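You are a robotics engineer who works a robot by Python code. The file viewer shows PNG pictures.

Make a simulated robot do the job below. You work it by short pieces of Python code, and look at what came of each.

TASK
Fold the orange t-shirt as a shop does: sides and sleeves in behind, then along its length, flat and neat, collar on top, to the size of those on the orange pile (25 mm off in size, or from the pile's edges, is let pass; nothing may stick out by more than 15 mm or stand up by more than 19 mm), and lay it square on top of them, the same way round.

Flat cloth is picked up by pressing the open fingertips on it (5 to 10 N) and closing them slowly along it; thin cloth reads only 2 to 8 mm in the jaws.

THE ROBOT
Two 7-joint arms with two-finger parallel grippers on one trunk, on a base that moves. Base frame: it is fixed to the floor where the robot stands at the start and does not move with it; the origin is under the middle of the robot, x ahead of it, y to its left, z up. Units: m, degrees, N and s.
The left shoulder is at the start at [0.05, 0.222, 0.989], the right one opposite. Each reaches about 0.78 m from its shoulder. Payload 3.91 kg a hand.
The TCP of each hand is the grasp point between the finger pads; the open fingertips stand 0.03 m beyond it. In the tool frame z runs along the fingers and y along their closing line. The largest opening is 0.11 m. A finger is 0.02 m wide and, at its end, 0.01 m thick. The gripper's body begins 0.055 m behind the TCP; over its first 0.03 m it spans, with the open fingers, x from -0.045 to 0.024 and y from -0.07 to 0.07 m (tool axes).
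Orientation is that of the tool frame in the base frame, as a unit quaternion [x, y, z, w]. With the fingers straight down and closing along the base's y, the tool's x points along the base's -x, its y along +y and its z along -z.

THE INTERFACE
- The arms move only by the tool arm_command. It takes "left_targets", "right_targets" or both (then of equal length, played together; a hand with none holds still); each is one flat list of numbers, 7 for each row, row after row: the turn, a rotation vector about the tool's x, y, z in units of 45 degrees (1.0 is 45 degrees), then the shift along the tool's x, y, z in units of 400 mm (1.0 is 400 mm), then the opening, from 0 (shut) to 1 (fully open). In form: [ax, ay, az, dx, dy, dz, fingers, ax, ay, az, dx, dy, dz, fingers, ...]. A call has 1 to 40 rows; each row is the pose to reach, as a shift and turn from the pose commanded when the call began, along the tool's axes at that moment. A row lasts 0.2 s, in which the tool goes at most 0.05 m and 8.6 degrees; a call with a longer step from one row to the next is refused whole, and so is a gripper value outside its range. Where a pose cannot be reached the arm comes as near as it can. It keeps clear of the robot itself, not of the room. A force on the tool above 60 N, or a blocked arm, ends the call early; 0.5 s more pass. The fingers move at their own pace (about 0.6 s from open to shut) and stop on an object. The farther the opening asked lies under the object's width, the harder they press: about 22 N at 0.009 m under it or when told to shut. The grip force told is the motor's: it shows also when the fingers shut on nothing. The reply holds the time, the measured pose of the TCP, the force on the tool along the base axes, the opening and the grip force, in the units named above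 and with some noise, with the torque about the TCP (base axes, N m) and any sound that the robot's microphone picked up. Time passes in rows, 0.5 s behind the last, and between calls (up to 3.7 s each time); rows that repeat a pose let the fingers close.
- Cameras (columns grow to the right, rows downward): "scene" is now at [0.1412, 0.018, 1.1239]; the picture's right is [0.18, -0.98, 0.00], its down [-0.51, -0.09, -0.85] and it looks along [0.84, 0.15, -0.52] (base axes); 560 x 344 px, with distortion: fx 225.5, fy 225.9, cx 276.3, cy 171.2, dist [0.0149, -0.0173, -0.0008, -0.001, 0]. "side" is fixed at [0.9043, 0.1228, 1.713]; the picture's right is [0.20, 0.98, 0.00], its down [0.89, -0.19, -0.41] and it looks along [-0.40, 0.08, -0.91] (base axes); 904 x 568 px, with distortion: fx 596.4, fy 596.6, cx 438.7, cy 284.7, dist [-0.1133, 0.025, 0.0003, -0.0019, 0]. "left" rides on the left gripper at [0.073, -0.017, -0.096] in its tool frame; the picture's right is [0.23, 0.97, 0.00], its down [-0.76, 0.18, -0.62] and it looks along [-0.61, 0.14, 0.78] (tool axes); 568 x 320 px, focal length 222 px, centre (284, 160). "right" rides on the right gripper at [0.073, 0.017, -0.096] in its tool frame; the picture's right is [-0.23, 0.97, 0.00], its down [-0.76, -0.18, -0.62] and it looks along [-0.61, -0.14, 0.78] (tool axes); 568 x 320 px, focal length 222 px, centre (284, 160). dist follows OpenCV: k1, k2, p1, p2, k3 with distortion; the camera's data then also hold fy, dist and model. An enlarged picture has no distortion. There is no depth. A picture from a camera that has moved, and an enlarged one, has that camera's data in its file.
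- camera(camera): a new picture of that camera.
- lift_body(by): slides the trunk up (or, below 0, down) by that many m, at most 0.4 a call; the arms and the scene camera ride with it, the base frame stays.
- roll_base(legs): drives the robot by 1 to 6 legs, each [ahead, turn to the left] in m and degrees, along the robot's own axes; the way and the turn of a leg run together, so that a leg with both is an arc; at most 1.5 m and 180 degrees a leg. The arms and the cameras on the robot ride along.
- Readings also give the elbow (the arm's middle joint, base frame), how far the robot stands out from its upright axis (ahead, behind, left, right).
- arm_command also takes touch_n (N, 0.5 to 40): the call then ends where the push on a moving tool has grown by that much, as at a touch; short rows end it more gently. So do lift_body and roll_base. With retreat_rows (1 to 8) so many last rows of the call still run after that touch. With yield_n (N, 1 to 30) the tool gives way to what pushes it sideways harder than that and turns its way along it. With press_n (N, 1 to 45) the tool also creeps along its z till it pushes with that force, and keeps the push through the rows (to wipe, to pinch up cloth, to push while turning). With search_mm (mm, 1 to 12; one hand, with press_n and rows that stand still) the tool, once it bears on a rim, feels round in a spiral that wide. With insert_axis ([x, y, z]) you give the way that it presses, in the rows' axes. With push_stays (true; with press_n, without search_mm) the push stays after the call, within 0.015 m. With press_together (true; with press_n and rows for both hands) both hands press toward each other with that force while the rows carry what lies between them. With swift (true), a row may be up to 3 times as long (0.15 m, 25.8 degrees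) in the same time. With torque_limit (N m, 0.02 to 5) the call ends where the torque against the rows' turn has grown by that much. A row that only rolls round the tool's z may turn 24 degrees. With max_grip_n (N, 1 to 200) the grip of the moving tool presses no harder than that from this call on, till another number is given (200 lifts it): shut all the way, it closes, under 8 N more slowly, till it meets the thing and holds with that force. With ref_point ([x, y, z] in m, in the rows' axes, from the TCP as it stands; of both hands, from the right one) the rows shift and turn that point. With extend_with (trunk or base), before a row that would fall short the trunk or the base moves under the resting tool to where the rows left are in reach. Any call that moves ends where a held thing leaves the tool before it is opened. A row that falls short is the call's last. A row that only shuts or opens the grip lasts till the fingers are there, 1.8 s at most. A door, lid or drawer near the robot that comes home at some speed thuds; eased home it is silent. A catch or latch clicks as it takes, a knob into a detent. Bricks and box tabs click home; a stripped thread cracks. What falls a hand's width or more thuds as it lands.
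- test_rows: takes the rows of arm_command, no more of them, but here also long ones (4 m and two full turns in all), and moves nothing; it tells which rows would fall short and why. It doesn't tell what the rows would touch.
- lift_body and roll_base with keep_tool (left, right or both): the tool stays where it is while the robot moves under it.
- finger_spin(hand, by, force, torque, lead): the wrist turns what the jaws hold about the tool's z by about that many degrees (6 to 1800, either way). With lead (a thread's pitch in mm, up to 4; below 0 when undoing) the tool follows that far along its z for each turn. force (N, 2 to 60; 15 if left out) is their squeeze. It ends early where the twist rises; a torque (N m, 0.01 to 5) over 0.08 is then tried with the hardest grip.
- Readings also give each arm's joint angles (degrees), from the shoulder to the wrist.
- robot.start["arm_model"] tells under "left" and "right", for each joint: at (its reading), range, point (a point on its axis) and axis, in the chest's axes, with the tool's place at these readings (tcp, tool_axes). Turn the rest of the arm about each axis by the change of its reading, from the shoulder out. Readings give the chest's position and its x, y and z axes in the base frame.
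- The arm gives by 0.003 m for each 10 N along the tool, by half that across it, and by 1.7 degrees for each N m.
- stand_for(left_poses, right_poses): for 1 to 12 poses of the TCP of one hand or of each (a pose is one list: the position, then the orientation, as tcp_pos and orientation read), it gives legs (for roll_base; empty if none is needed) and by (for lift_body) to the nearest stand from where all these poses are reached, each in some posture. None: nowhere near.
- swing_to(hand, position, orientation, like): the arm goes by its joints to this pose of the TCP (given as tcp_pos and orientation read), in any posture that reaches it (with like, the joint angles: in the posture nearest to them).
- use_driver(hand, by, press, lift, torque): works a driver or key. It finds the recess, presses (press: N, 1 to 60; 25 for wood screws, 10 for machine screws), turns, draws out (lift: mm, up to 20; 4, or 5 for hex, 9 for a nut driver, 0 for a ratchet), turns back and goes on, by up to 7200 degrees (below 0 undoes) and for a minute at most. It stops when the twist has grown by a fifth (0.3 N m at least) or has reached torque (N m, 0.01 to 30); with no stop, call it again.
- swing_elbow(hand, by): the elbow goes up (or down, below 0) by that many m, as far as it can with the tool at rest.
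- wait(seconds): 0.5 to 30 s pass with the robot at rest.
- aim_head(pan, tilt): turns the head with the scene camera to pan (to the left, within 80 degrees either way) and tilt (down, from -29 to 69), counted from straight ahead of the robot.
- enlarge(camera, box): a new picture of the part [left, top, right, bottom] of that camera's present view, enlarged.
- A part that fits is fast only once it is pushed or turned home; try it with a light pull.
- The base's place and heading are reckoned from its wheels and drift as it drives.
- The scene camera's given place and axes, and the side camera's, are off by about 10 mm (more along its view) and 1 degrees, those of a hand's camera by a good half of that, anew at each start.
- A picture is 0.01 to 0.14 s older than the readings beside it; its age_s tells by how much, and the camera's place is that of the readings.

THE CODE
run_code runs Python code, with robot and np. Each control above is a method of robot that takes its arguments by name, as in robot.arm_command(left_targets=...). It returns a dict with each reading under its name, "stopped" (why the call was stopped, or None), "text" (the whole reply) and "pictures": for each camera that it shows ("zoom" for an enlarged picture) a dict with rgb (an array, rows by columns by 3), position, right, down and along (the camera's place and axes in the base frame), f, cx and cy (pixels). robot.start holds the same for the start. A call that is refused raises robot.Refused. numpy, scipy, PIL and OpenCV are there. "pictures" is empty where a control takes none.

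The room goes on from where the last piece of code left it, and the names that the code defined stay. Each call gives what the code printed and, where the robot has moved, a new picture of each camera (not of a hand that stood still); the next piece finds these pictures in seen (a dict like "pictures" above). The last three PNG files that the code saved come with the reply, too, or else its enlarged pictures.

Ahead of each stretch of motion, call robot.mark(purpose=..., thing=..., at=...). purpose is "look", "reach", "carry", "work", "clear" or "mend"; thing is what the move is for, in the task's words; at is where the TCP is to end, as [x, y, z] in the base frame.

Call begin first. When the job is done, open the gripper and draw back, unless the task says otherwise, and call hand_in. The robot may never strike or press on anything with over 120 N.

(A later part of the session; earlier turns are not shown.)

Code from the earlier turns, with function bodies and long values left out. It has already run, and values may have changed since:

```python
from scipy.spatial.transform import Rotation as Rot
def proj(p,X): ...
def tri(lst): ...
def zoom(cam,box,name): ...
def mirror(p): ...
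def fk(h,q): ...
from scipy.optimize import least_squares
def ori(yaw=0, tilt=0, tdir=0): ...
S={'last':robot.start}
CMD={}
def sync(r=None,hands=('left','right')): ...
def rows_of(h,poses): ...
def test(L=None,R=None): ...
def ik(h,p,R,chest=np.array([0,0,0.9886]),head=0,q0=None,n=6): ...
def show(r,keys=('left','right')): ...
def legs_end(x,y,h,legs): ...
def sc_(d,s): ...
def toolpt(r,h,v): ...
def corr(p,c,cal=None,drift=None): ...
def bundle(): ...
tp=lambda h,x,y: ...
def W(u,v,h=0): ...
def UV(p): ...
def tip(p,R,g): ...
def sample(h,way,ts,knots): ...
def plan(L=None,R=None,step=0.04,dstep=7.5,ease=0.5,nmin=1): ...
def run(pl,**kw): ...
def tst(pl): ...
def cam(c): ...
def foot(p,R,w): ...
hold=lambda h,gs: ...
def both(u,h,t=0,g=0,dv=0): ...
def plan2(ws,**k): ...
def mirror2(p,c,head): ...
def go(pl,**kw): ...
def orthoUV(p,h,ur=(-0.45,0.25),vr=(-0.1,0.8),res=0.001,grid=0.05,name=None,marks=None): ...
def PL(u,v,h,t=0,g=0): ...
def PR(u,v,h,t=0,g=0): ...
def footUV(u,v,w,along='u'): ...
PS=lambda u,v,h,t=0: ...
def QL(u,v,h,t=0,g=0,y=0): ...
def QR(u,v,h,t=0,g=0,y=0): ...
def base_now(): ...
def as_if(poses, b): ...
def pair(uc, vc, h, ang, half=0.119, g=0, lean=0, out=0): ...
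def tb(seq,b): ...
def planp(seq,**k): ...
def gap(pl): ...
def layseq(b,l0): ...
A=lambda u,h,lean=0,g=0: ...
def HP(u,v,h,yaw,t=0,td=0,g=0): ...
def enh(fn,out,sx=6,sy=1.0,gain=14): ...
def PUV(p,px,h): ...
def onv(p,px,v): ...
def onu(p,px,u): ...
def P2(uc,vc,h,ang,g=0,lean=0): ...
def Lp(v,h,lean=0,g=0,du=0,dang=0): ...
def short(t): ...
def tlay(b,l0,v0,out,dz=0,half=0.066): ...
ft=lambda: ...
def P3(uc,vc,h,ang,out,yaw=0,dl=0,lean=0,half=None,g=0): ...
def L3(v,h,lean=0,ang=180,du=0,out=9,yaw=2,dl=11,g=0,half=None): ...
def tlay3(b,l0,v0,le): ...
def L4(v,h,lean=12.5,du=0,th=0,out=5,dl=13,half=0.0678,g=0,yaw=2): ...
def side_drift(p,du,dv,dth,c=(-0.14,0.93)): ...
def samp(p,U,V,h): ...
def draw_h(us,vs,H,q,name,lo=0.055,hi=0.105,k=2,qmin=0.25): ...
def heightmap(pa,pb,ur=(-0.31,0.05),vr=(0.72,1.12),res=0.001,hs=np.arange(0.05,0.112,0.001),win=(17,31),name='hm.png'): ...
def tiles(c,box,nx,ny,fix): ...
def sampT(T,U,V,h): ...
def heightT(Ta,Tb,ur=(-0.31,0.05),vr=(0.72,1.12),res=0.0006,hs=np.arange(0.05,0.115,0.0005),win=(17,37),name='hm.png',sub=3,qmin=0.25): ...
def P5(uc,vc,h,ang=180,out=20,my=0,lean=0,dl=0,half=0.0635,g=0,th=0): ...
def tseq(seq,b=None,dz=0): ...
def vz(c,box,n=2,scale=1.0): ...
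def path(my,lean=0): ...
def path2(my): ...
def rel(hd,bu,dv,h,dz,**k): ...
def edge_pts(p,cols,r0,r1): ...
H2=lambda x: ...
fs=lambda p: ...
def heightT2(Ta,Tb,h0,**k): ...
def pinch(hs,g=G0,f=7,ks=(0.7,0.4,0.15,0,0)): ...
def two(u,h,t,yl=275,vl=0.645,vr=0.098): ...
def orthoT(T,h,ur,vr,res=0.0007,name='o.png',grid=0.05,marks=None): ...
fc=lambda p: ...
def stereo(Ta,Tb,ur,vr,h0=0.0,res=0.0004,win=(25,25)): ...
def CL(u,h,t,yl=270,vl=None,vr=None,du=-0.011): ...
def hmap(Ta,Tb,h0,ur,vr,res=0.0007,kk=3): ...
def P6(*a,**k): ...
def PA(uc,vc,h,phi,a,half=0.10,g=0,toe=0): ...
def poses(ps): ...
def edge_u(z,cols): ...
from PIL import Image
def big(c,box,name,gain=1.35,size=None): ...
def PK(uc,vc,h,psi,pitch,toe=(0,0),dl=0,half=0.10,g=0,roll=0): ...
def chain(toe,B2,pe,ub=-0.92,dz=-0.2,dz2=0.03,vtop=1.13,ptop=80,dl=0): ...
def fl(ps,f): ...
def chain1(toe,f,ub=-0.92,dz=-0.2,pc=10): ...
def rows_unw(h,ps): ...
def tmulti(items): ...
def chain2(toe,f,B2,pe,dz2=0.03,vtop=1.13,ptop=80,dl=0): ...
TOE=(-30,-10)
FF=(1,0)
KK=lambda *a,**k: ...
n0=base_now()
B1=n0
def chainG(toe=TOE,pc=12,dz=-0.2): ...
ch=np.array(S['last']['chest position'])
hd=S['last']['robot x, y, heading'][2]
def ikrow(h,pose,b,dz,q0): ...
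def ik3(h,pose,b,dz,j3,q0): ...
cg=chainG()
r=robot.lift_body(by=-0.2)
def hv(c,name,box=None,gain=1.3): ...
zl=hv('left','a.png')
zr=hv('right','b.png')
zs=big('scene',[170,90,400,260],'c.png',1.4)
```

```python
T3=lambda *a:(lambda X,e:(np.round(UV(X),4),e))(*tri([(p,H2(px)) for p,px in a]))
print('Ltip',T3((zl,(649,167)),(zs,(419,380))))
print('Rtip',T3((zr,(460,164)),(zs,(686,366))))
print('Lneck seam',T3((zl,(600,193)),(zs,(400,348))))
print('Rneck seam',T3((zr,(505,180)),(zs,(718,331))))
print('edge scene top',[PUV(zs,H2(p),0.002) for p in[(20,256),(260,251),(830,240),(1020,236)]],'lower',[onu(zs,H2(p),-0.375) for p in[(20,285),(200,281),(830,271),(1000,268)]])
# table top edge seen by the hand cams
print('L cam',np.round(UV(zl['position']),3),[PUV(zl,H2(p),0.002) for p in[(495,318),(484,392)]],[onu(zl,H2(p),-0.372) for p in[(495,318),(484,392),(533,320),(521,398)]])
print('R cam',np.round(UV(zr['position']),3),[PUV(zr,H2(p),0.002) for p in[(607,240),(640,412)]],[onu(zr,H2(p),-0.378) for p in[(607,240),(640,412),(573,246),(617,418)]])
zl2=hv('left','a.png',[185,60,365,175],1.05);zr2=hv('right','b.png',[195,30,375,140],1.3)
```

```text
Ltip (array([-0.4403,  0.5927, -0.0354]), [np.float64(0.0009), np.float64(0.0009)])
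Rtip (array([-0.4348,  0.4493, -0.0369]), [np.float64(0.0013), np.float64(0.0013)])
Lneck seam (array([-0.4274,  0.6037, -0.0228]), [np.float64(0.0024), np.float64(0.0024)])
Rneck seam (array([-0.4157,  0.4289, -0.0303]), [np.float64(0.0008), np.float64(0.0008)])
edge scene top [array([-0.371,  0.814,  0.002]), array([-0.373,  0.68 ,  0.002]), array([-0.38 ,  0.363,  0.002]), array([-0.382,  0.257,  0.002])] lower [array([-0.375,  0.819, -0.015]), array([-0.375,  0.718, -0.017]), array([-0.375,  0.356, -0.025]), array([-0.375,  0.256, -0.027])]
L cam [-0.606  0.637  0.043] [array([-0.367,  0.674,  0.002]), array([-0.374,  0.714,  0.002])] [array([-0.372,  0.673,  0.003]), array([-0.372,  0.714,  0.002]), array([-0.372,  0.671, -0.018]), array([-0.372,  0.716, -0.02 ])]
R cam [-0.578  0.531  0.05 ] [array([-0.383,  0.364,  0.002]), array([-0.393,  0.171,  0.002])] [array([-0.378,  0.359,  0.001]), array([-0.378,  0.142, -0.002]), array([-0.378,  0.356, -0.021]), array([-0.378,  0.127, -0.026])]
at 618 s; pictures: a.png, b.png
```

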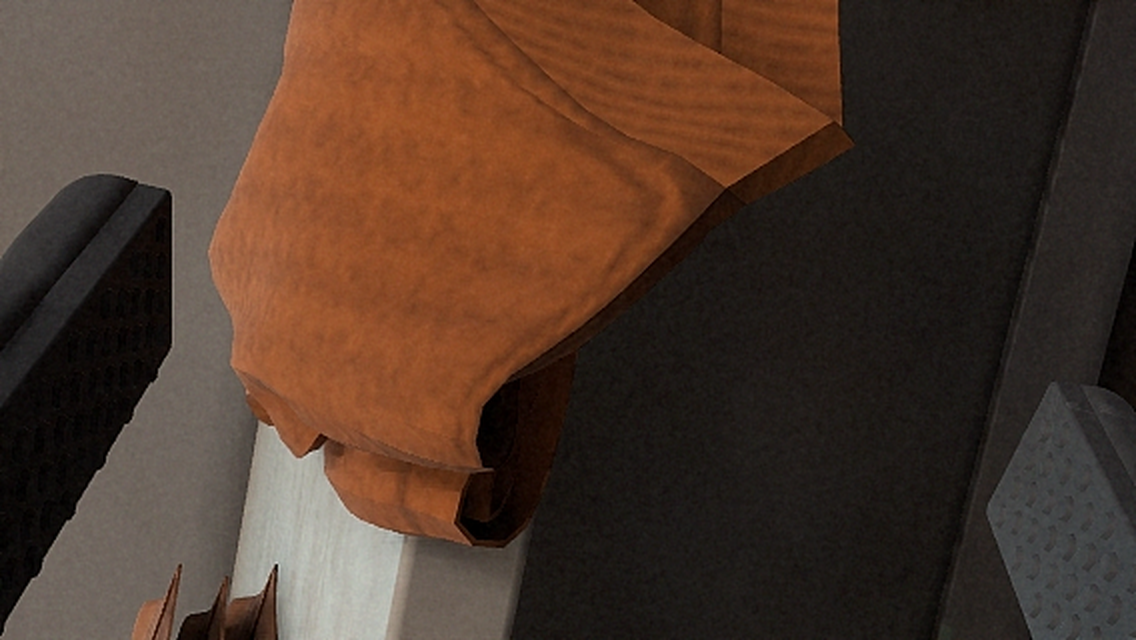

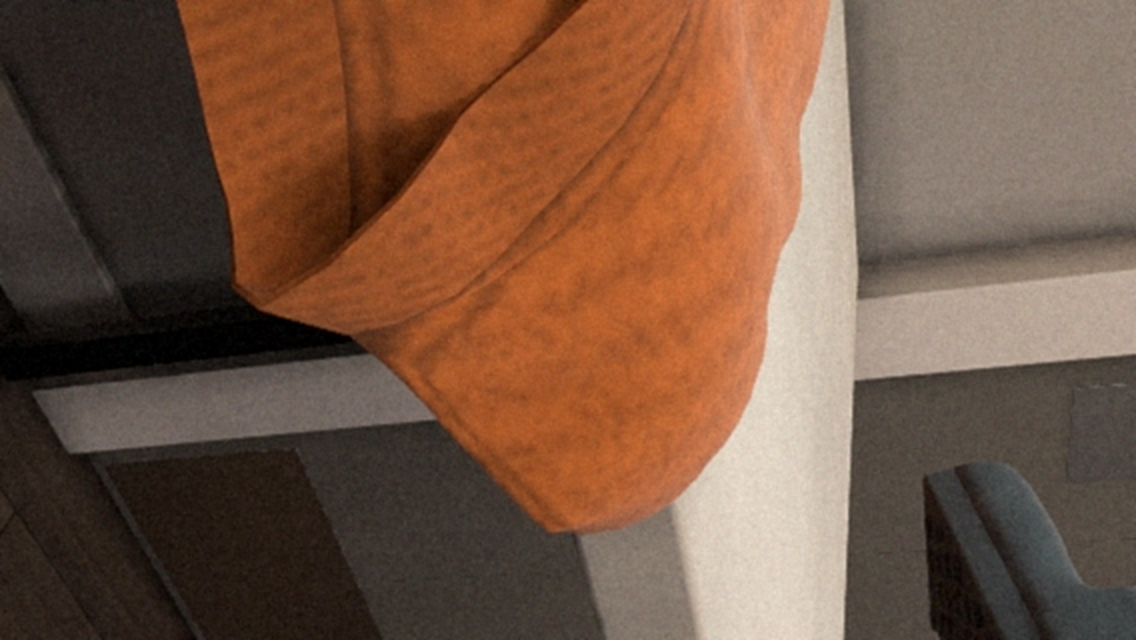

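```python
UE={'left':-0.373,'right':-0.378}
def JP(h,u,v,hh,pitch,w,psi=-1):
    # pose given by the tip of the LOWER pad (u,v,h), opening w in m
    k=0 if h=='left' else 1
    p,R,g=KK(0,0,0,psi,pitch,half=0)[k]
    y=R.apply([0,1,0]);y=y if y[2]>0 else -y
    return tip(W(u,v,hh)+y*w/2,R,w/0.11)
def lowtip(h):
    p,R,g=CMD[h];y=R.apply([0,1,0]);y=y if y[2]>0 else -y
    return np.round(UV(p+R.apply([0,0,0.03])-y*S['last'][h+'_gripper_width']/2),4)
print(lowtip('left'),lowtip('right'))
VL,VR=0.614,0.406
L=[JP('left',-0.43,0.630,-0.046,9,0.10),JP('left',-0.388,VL+0.004,-0.043,5,0.10)]
R=[JP('right',-0.43,0.414,-0.052,9,0.10),JP('right',-0.372,VR,-0.048,5,0.10)]
pl=plan(L,R,step=0.02,dstep=4);print(len(pl['left']),gap(pl))
L2=L+[JP('left',-0.386,VL+0.004,0.0,4,0.08),JP('left',-0.386,VL+0.004,0.016,5,0.06),JP('left',-0.362,VL,0.016,6,0.06)]
R2=R+[JP('right',-0.388,VR,-0.024,4,0.09),JP('right',-0.388,VR,0.016,5,0.06),JP('right',-0.364,VR,0.016,6,0.06)]
print(test(L2,R2))
robot.mark(purpose='reach',thing='orange t-shirt',at=[float(x) for x in L2[-1][0]])
if 'every row' in test(L2,R2):
    r=go(pl);print(lowtip('left'),lowtip('right'))
    zl=hv('left','a.png',gain=1.05);zr=hv('right','b.png');zs=big('scene',[170,90,400,260],'c.png',1.4)
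```

```text
[-0.4804  0.6341 -0.0483] [-0.4836  0.426  -0.048 ]
6 0.06611690568030179
every row is in reach
t 619.6 stopped: None | base [-0.0388, 0.4761, 1.0] chest [-0.0373, 0.4762, 0.9697]
  left [0.4617, 0.5853, 0.7858] F [1.0, -6.4, 2.4] w 0.0993 g 0.0 q [5.6, 18.6, -18.0, 118.3, -151.9, 30.8, -93.2]
  right [0.4801, 0.3651, 0.7817] F [0.9, 0.8, -0.4] w 0.1003 g 0.1 q [107.0, 6.1, -146.8, 113.4, -163.6, 97.0, 58.0]
   ["left joints allow a turn about the tool's z of: [100.0, -60.0]", "right joints allow a turn about the tool's z of: [0.0, 0.0]", 'stops so far: 2']
[-0.388   0.618  -0.0427] [-0.372   0.406  -0.0481]
at 620 s; pictures: scene, right, left, side, a.png, b.png, c.png
```

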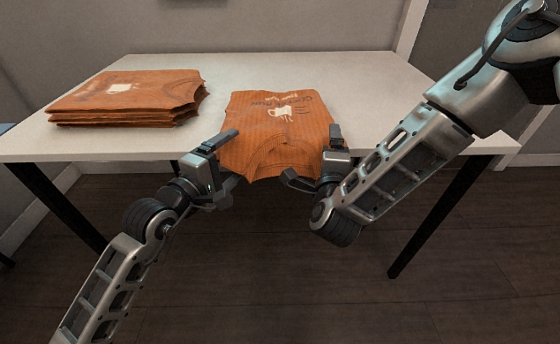

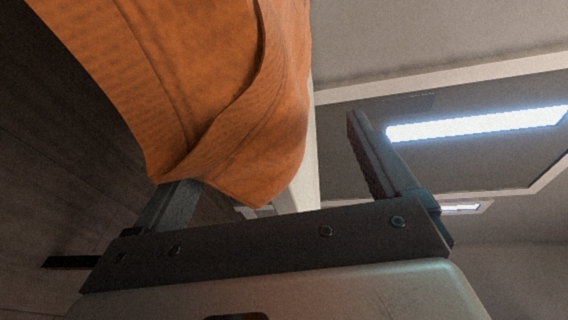

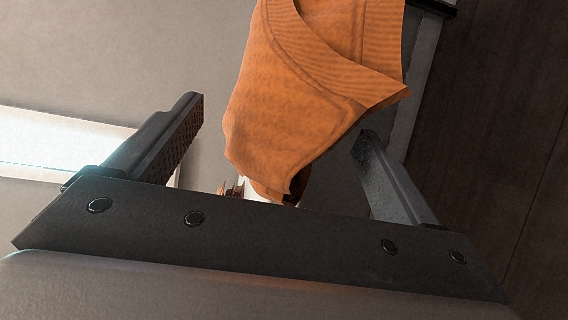

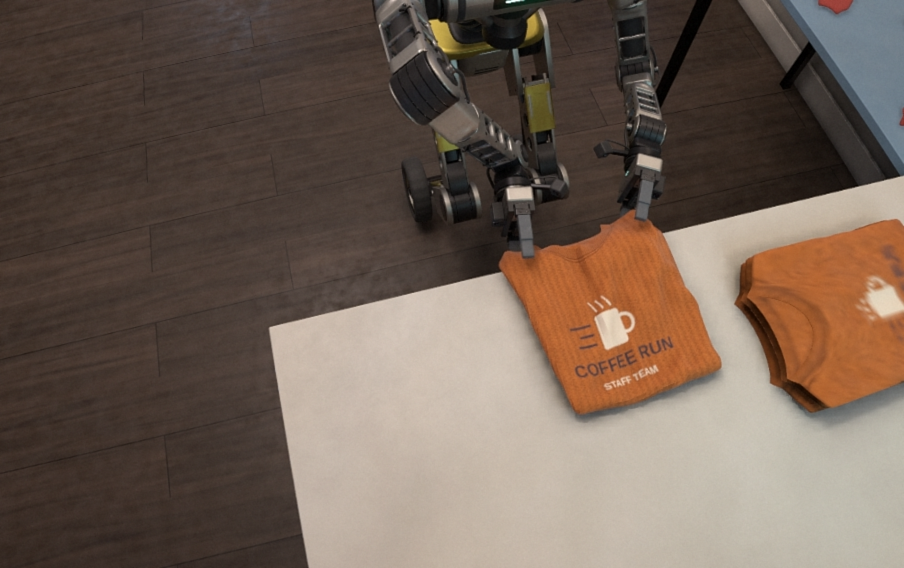

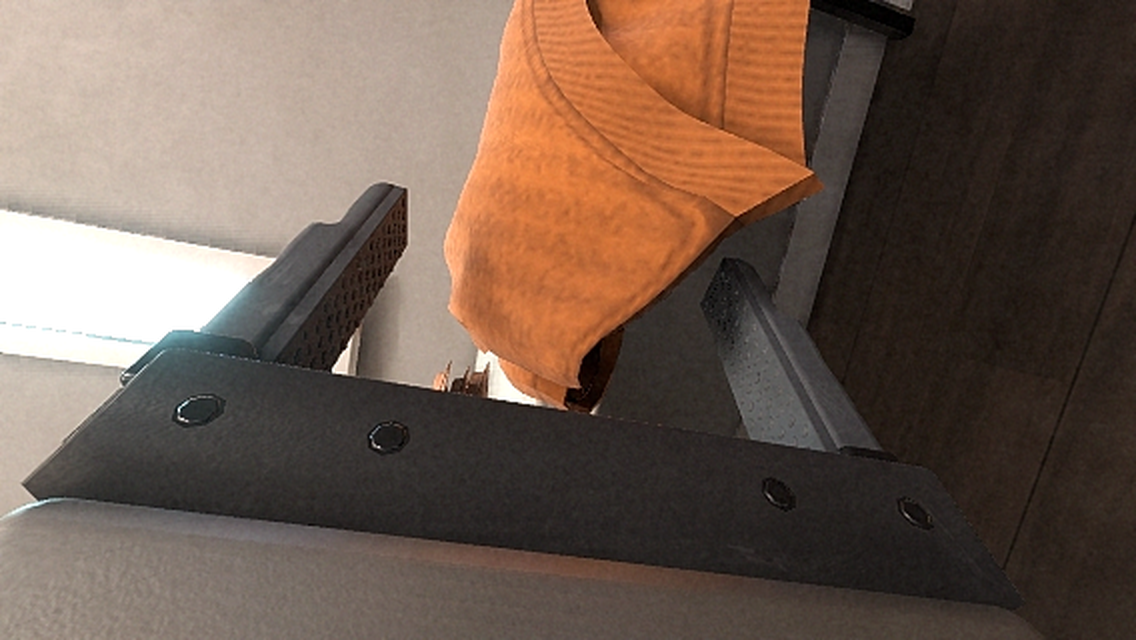

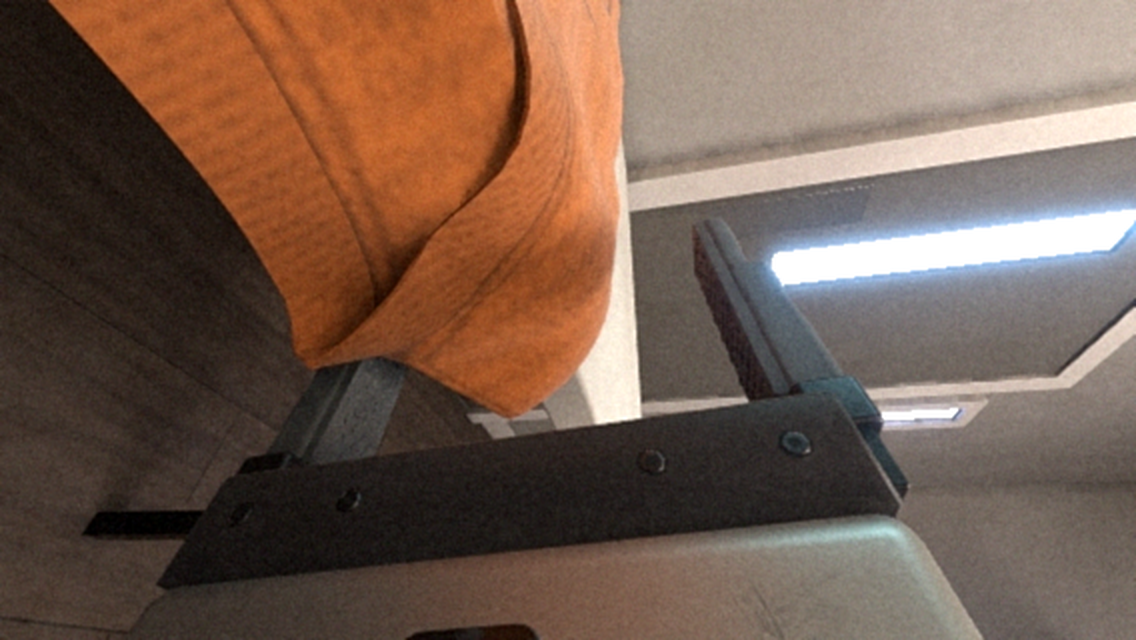

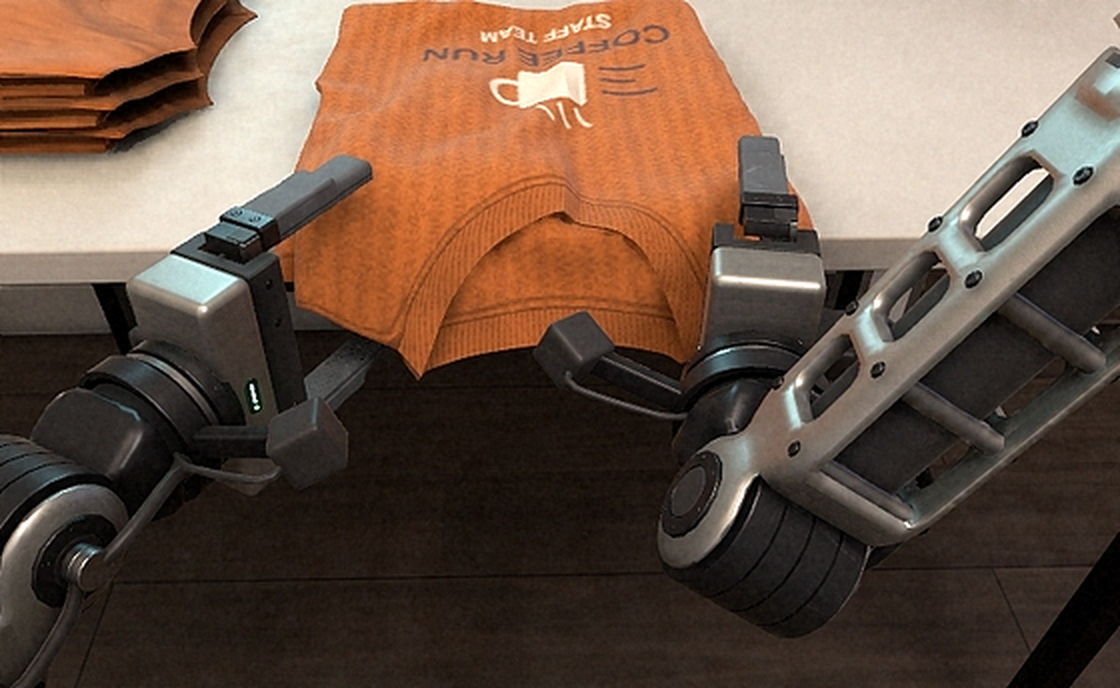

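```python
L=[JP('left',-0.387,VL+0.004,-0.024,5,0.097),JP('left',-0.387,VL+0.004,0.016,6,0.062)]
R=[JP('right',-0.389,VR,-0.028,5,0.097),JP('right',-0.389,VR,0.016,6,0.062)]
pl=plan(L,R,step=0.009,dstep=4,ease=0.2);print(len(pl['left']),gap(pl))
r=go(pl);print(lowtip('left'),lowtip('right'))
zl=hv('left','a.png',gain=1.05);zr=hv('right','b.png');zs=big('scene',[170,70,400,240],'c.png',1.4)
```

```text
6 0.06735884600200916
t 621.8 stopped: None | base [-0.0388, 0.4761, 1.0] chest [-0.0372, 0.4762, 0.9697]
  left [0.4611, 0.5849, 0.8253] F [1.6, -6.5, 2.2] w 0.0624 g 0.1 q [9.6, 17.3, -16.3, 122.9, -153.0, 40.3, -89.9]
  right [0.4627, 0.3628, 0.8261] F [0.5, 0.5, -0.1] w 0.0624 g 0.6 q [114.7, 9.2, -143.9, 121.9, -160.8, 97.6, 55.4]
   ["left joints allow a turn about the tool's z of: [100.0, -50.0]", "right joints allow a turn about the tool's z of: [120.0, -230.0]", 'stops so far: 2']
[-0.387   0.618   0.0158] [-0.389   0.406   0.0158]
at 622 s; pictures: scene, right, left, side, a.png, b.png, c.png
```

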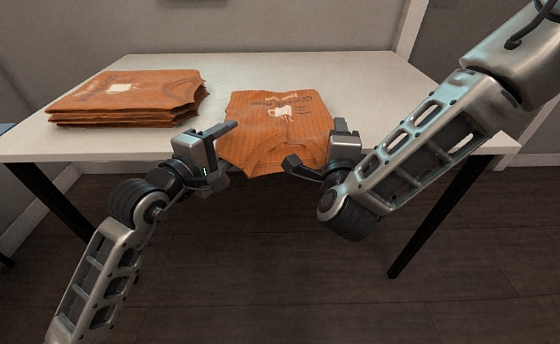

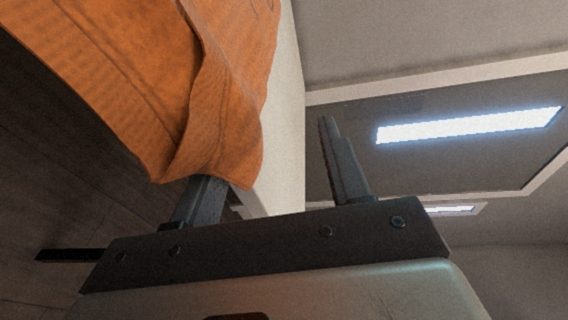

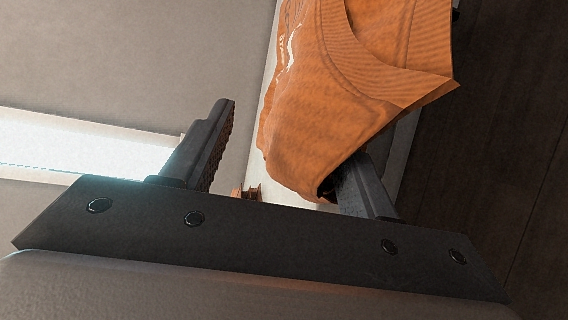

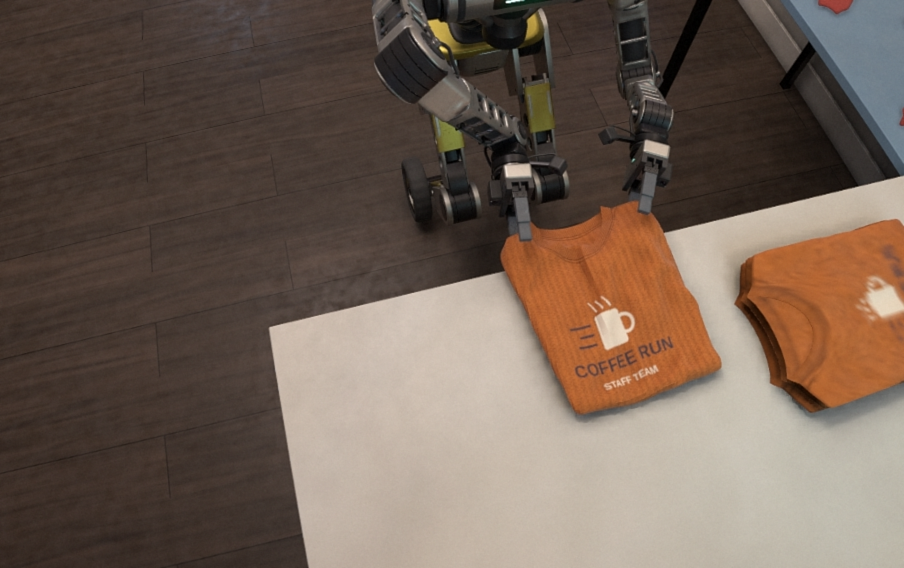

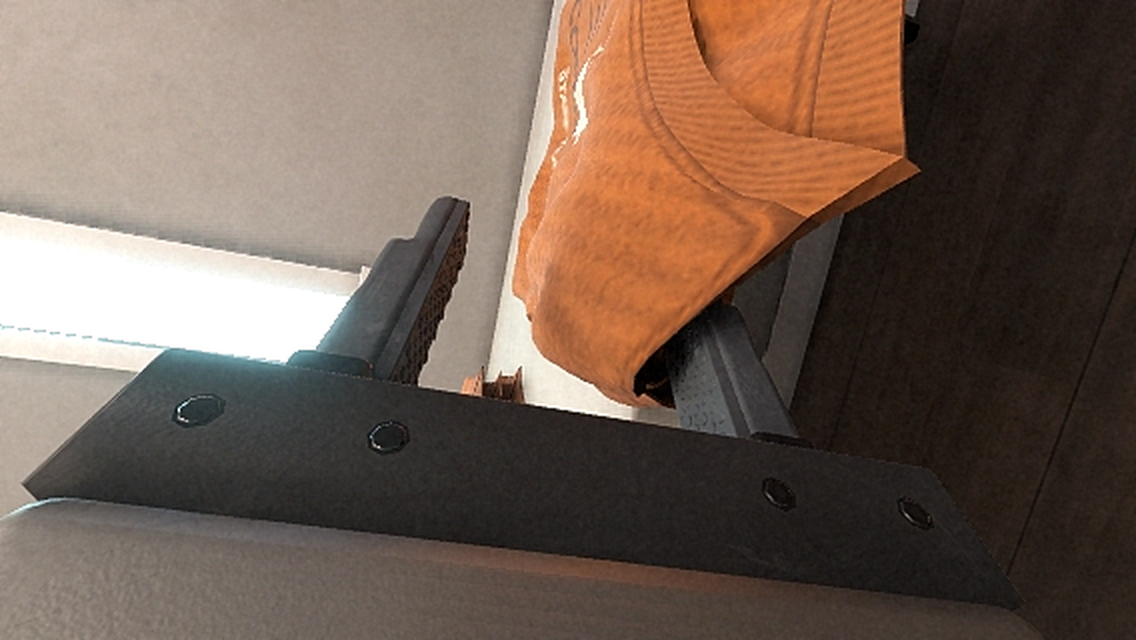

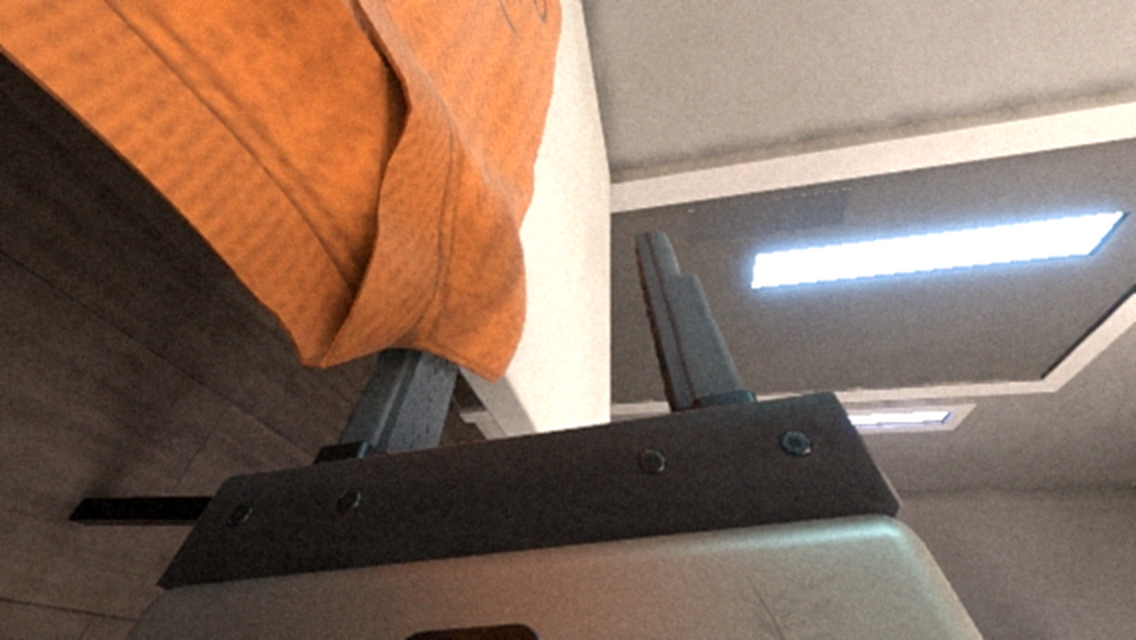

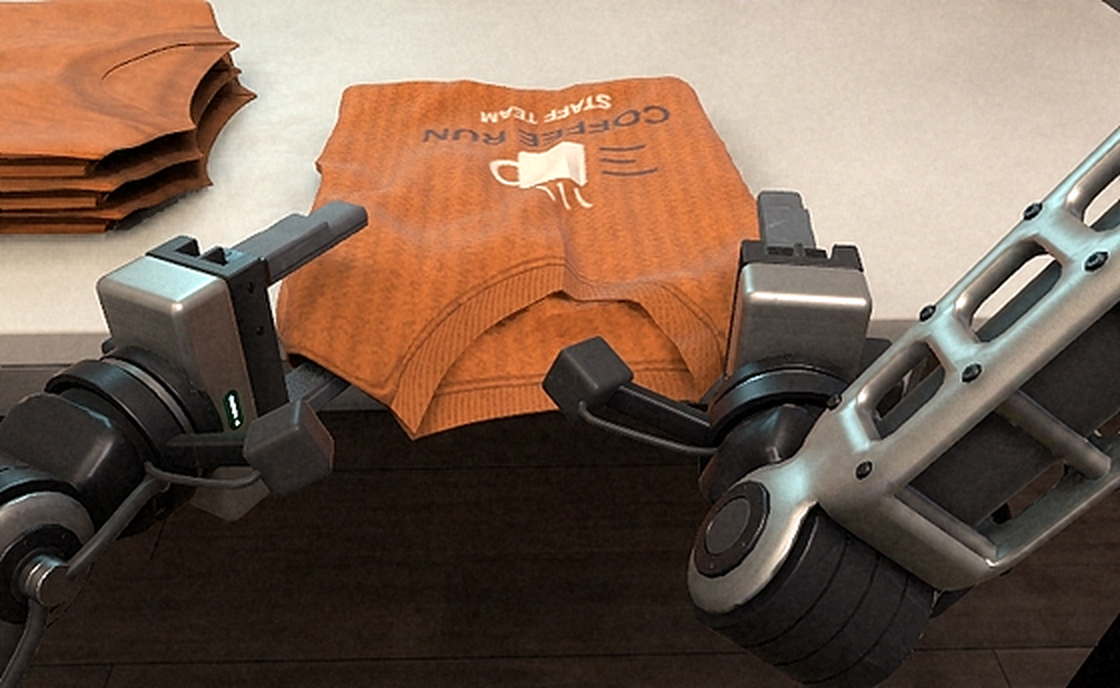

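```python
zl2=hv('left','a.png',[300,130,410,215],2.2);zr2=hv('right','b.png',[150,140,290,220],1.8)
zsd=fs(zoom('side',[485,190,680,300],'c.png'))
def proj(p,X):
    D=np.array(X)-p['position'];z=D@p['along'];return np.round([p['f']*(D@p['right'])/z+p['cx'],p['f']*(D@p['down'])/z+p['cy']],1)
for h,z in(('left',zl2),('right',zr2)):
    p,R,g=CMD[h];y=R.apply([0,1,0]);y=y if y[2]>0 else -y
    for dx in(-0.01,0.01): print(h,dx,proj(z,p+R.apply([dx,0,0.03])-y*0.031)*2)
```

```text
left -0.01 [334.8 137.4]
left 0.01 [413.2 -54. ]
right -0.01 [715.8 138.8]
right 0.01 [635.2 -39. ]
at 622 s; pictures: a.png, b.png, c.png
```

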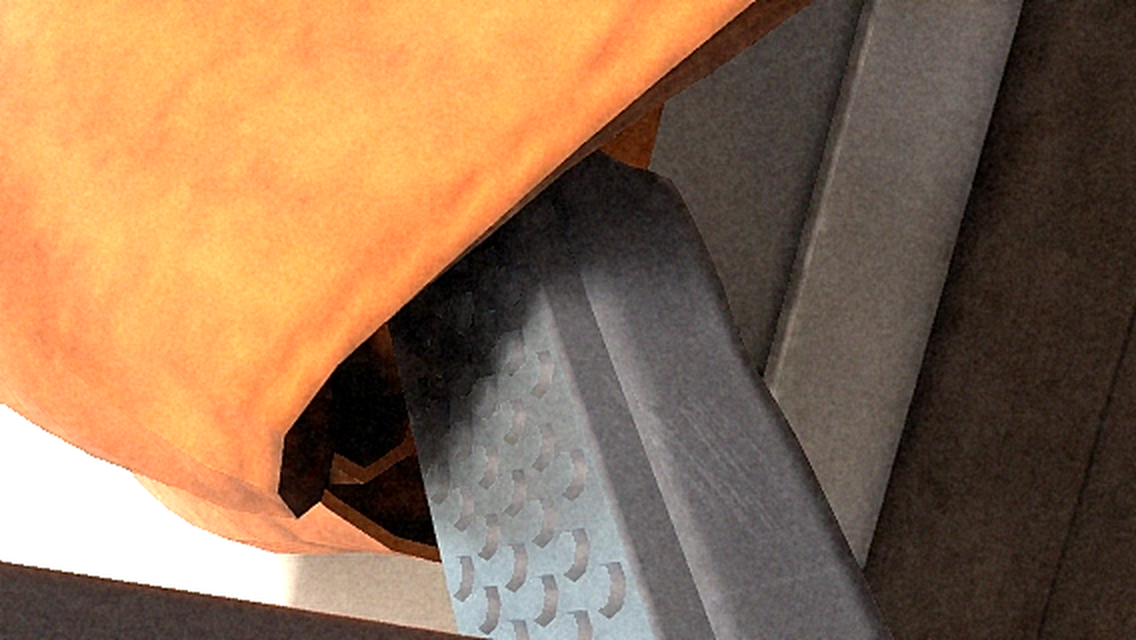

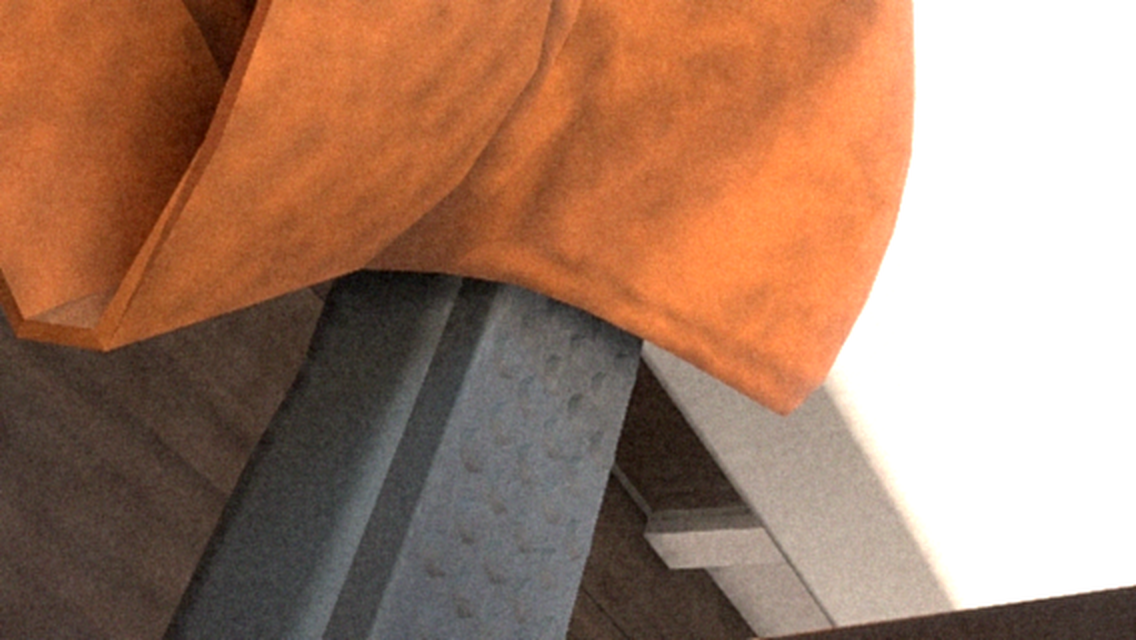

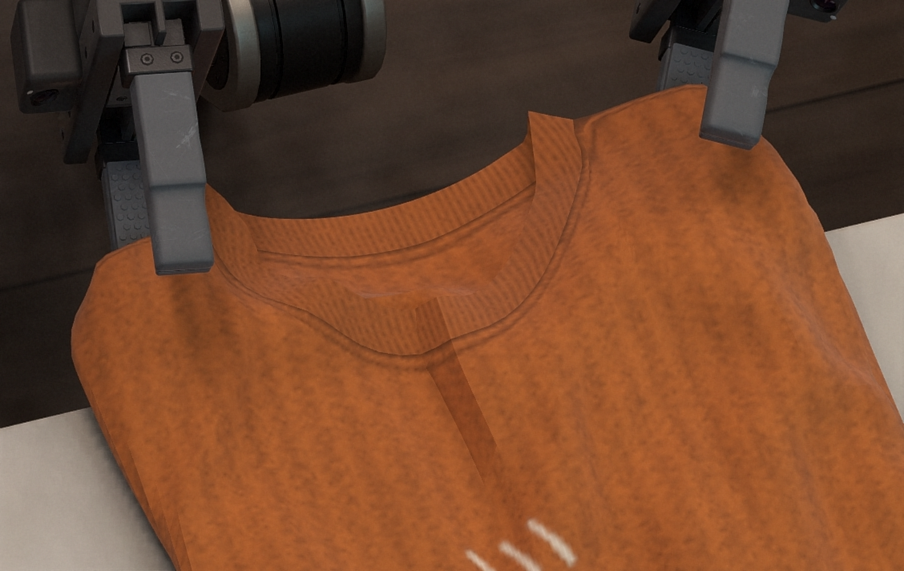

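```python
def avg(c,box,n=6,gam=0.5,name='a.png',k=2):
    ps=[robot.enlarge(camera=c,box=box)['pictures']['zoom'] for _ in range(n)]
    a=np.mean([p['rgb'].astype(float) for p in ps],0)/255
    im=Image.fromarray((np.clip(a,0,1)**gam*255).astype(np.uint8));im.resize((im.width*k,im.height*k),Image.LANCZOS).save(name)
    return fs(ps[0]) if c=='side' else corr(ps[0],c)
print('cam',np.round(UV(zl2['position']),3))
for px in[(438,556),(330,495),(372,478),(655,165),(662,105),(297,556),(297,605)]:
    print(px,[onu(zl2,H2(px),u) for u in(-0.395,-0.385,-0.373)])
zl3=avg('left',[305,135,385,210],gam=0.45)
zs3=avg('scene',[215,140,265,180],gam=0.5,name='b.png')
```

```text
cam [-0.524  0.622  0.074]
(438, 556) [array([-0.395,  0.66 ,  0.003]), array([-0.385,  0.663, -0.002]), array([-0.373,  0.667, -0.009])]
(330, 495) [array([-0.395,  0.656,  0.014]), array([-0.385,  0.659,  0.01 ]), array([-0.373,  0.662,  0.004])]
(372, 478) [array([-0.395,  0.654,  0.011]), array([-0.385,  0.657,  0.006]), array([-0.373,  0.66 ,  0.   ])]
(655, 165) [array([-0.395,  0.623, -0.008]), array([-0.385,  0.624, -0.015]), array([-0.373,  0.624, -0.022])]
(662, 105) [array([-0.395,  0.618, -0.008]), array([-0.385,  0.618, -0.014]), array([-0.373,  0.618, -0.022])]
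(297, 556) [array([-0.395,  0.662,  0.016]), array([-0.385,  0.665,  0.012]), array([-0.373,  0.668,  0.006])]
(297, 605) [array([-0.395,  0.666,  0.015]), array([-0.385,  0.669,  0.011]), array([-0.373,  0.673,  0.005])]
at 622 s; pictures: a.png, b.png
```

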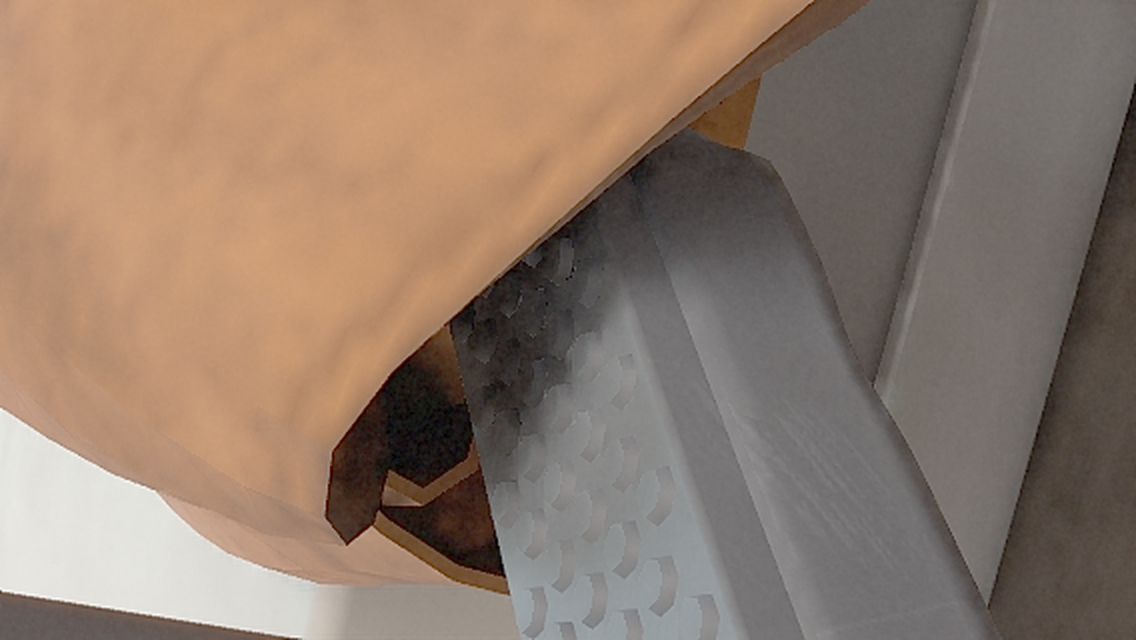

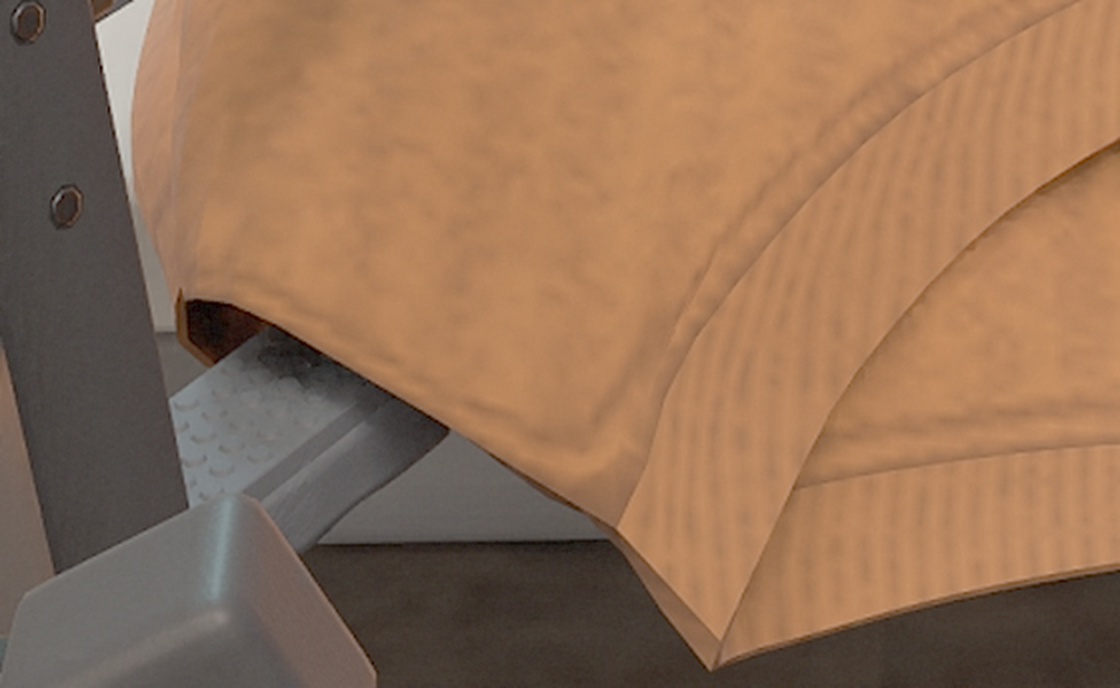

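```python
zsd=avg('side',[490,235,560,310],gam=0.6,name='c.png',k=1)
zr3=avg('right',[175,150,275,215],gam=0.5,name='b.png')
zs3=avg('scene',[255,140,365,190],gam=0.5,name='a.png')
print(np.round(UV(zr2['position']),3))
for px in[(645,345),(700,375),(828,385),(790,415),(330,280)]:
    print(px,[onu(zr2,H2(px),u) for u in(-0.395,-0.378)])
```

```text
[-0.495  0.511  0.083]
(645, 345) [array([-0.395,  0.37 , -0.002]), array([-0.378,  0.346, -0.016])]
(700, 375) [array([-0.395,  0.363,  0.002]), array([-0.378,  0.338, -0.012])]
(828, 385) [array([-0.395,  0.36 ,  0.015]), array([-0.378,  0.334,  0.004])]
(790, 415) [array([-0.395,  0.354,  0.009]), array([-0.378,  0.328, -0.004])]
(330, 280) [array([-0.395,  0.386, -0.029]), array([-0.378,  0.364, -0.048])]
at 622 s; pictures: c.png, b.png, a.png
```

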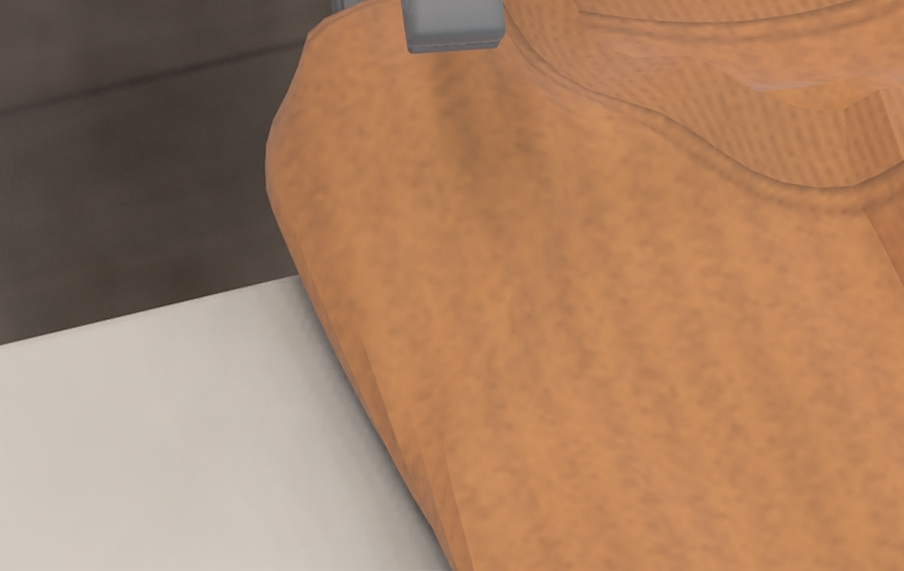

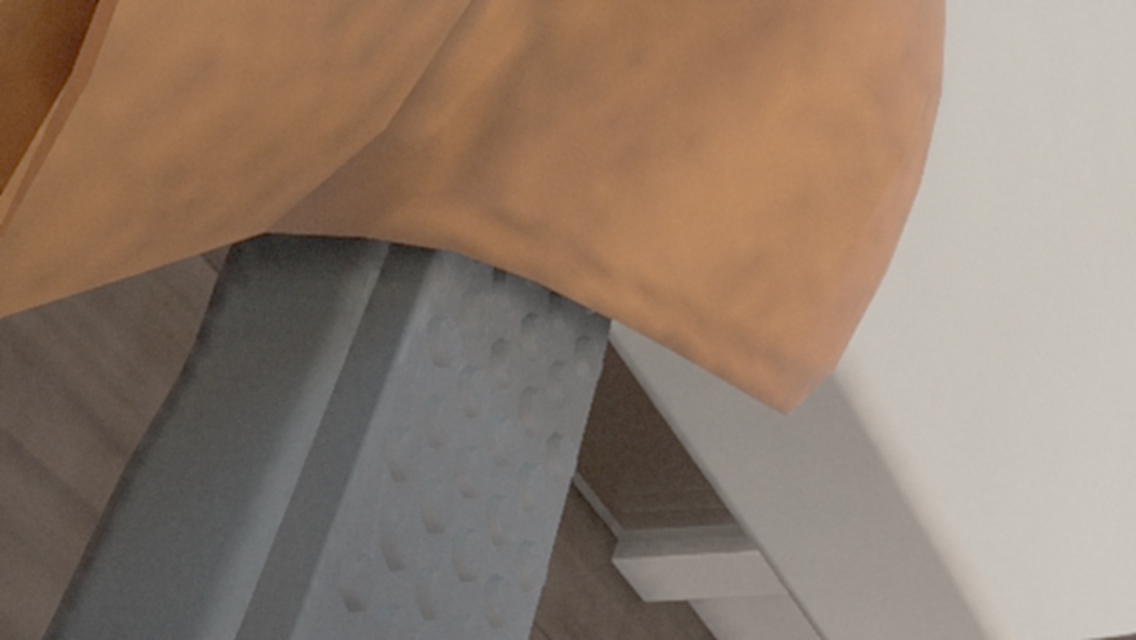

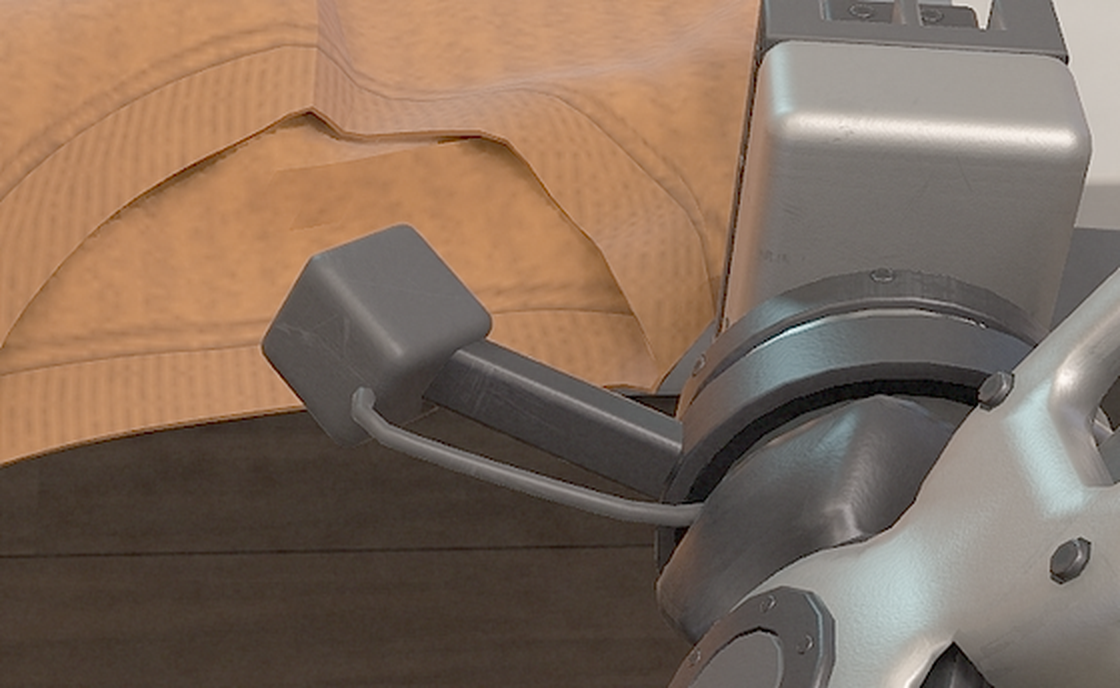

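```python
robot.mark(purpose='work',thing='orange t-shirt',at=[float(x) for x in JP('left',-0.405,VL+0.004,0.026,6,0)[0]])
ws=[0.05,0.036,0.022,0.01,0,0,0]
pl={'left':[JP('left',-0.386,VL+0.004,0.016+0.010*(1-w/0.062),6,w) for w in ws],'right':[JP('right',-0.387,VR,0.016+0.008*(1-w/0.062),6,w) for w in ws]}
r=go(pl);print(lowtip('left'),lowtip('right'))
zl=hv('left','a.png',[200,70,440,220],gain=1.1);zr=hv('right','b.png',[130,70,370,220]);zsd=fs(zoom('side',[485,190,680,300],'c.png'))
```

```text
t 623.6 stopped: None | base [-0.0388, 0.4761, 1.0] chest [-0.0373, 0.4762, 0.9697]
  left [0.4591, 0.5849, 0.8045] F [2.6, -7.1, 2.3] w 0.0073 g 9.6 q [7.0, 18.0, -17.1, 121.2, -152.8, 36.0, -91.2]
  right [0.4617, 0.363, 0.8032] F [1.0, 0.7, 0.9] w 0.005 g 21.7 q [110.6, 7.9, -145.3, 119.8, -162.7, 99.2, 57.0]
   ["left joints allow a turn about the tool's z of: [100.0, -50.0]", "right joints allow a turn about the tool's z of: [110.0, -230.0]", 'stops so far: 2']
[-0.3864  0.618   0.0224] [-0.3873  0.406   0.0215]
at 624 s; pictures: scene, right, left, side, a.png, b.png, c.png
```

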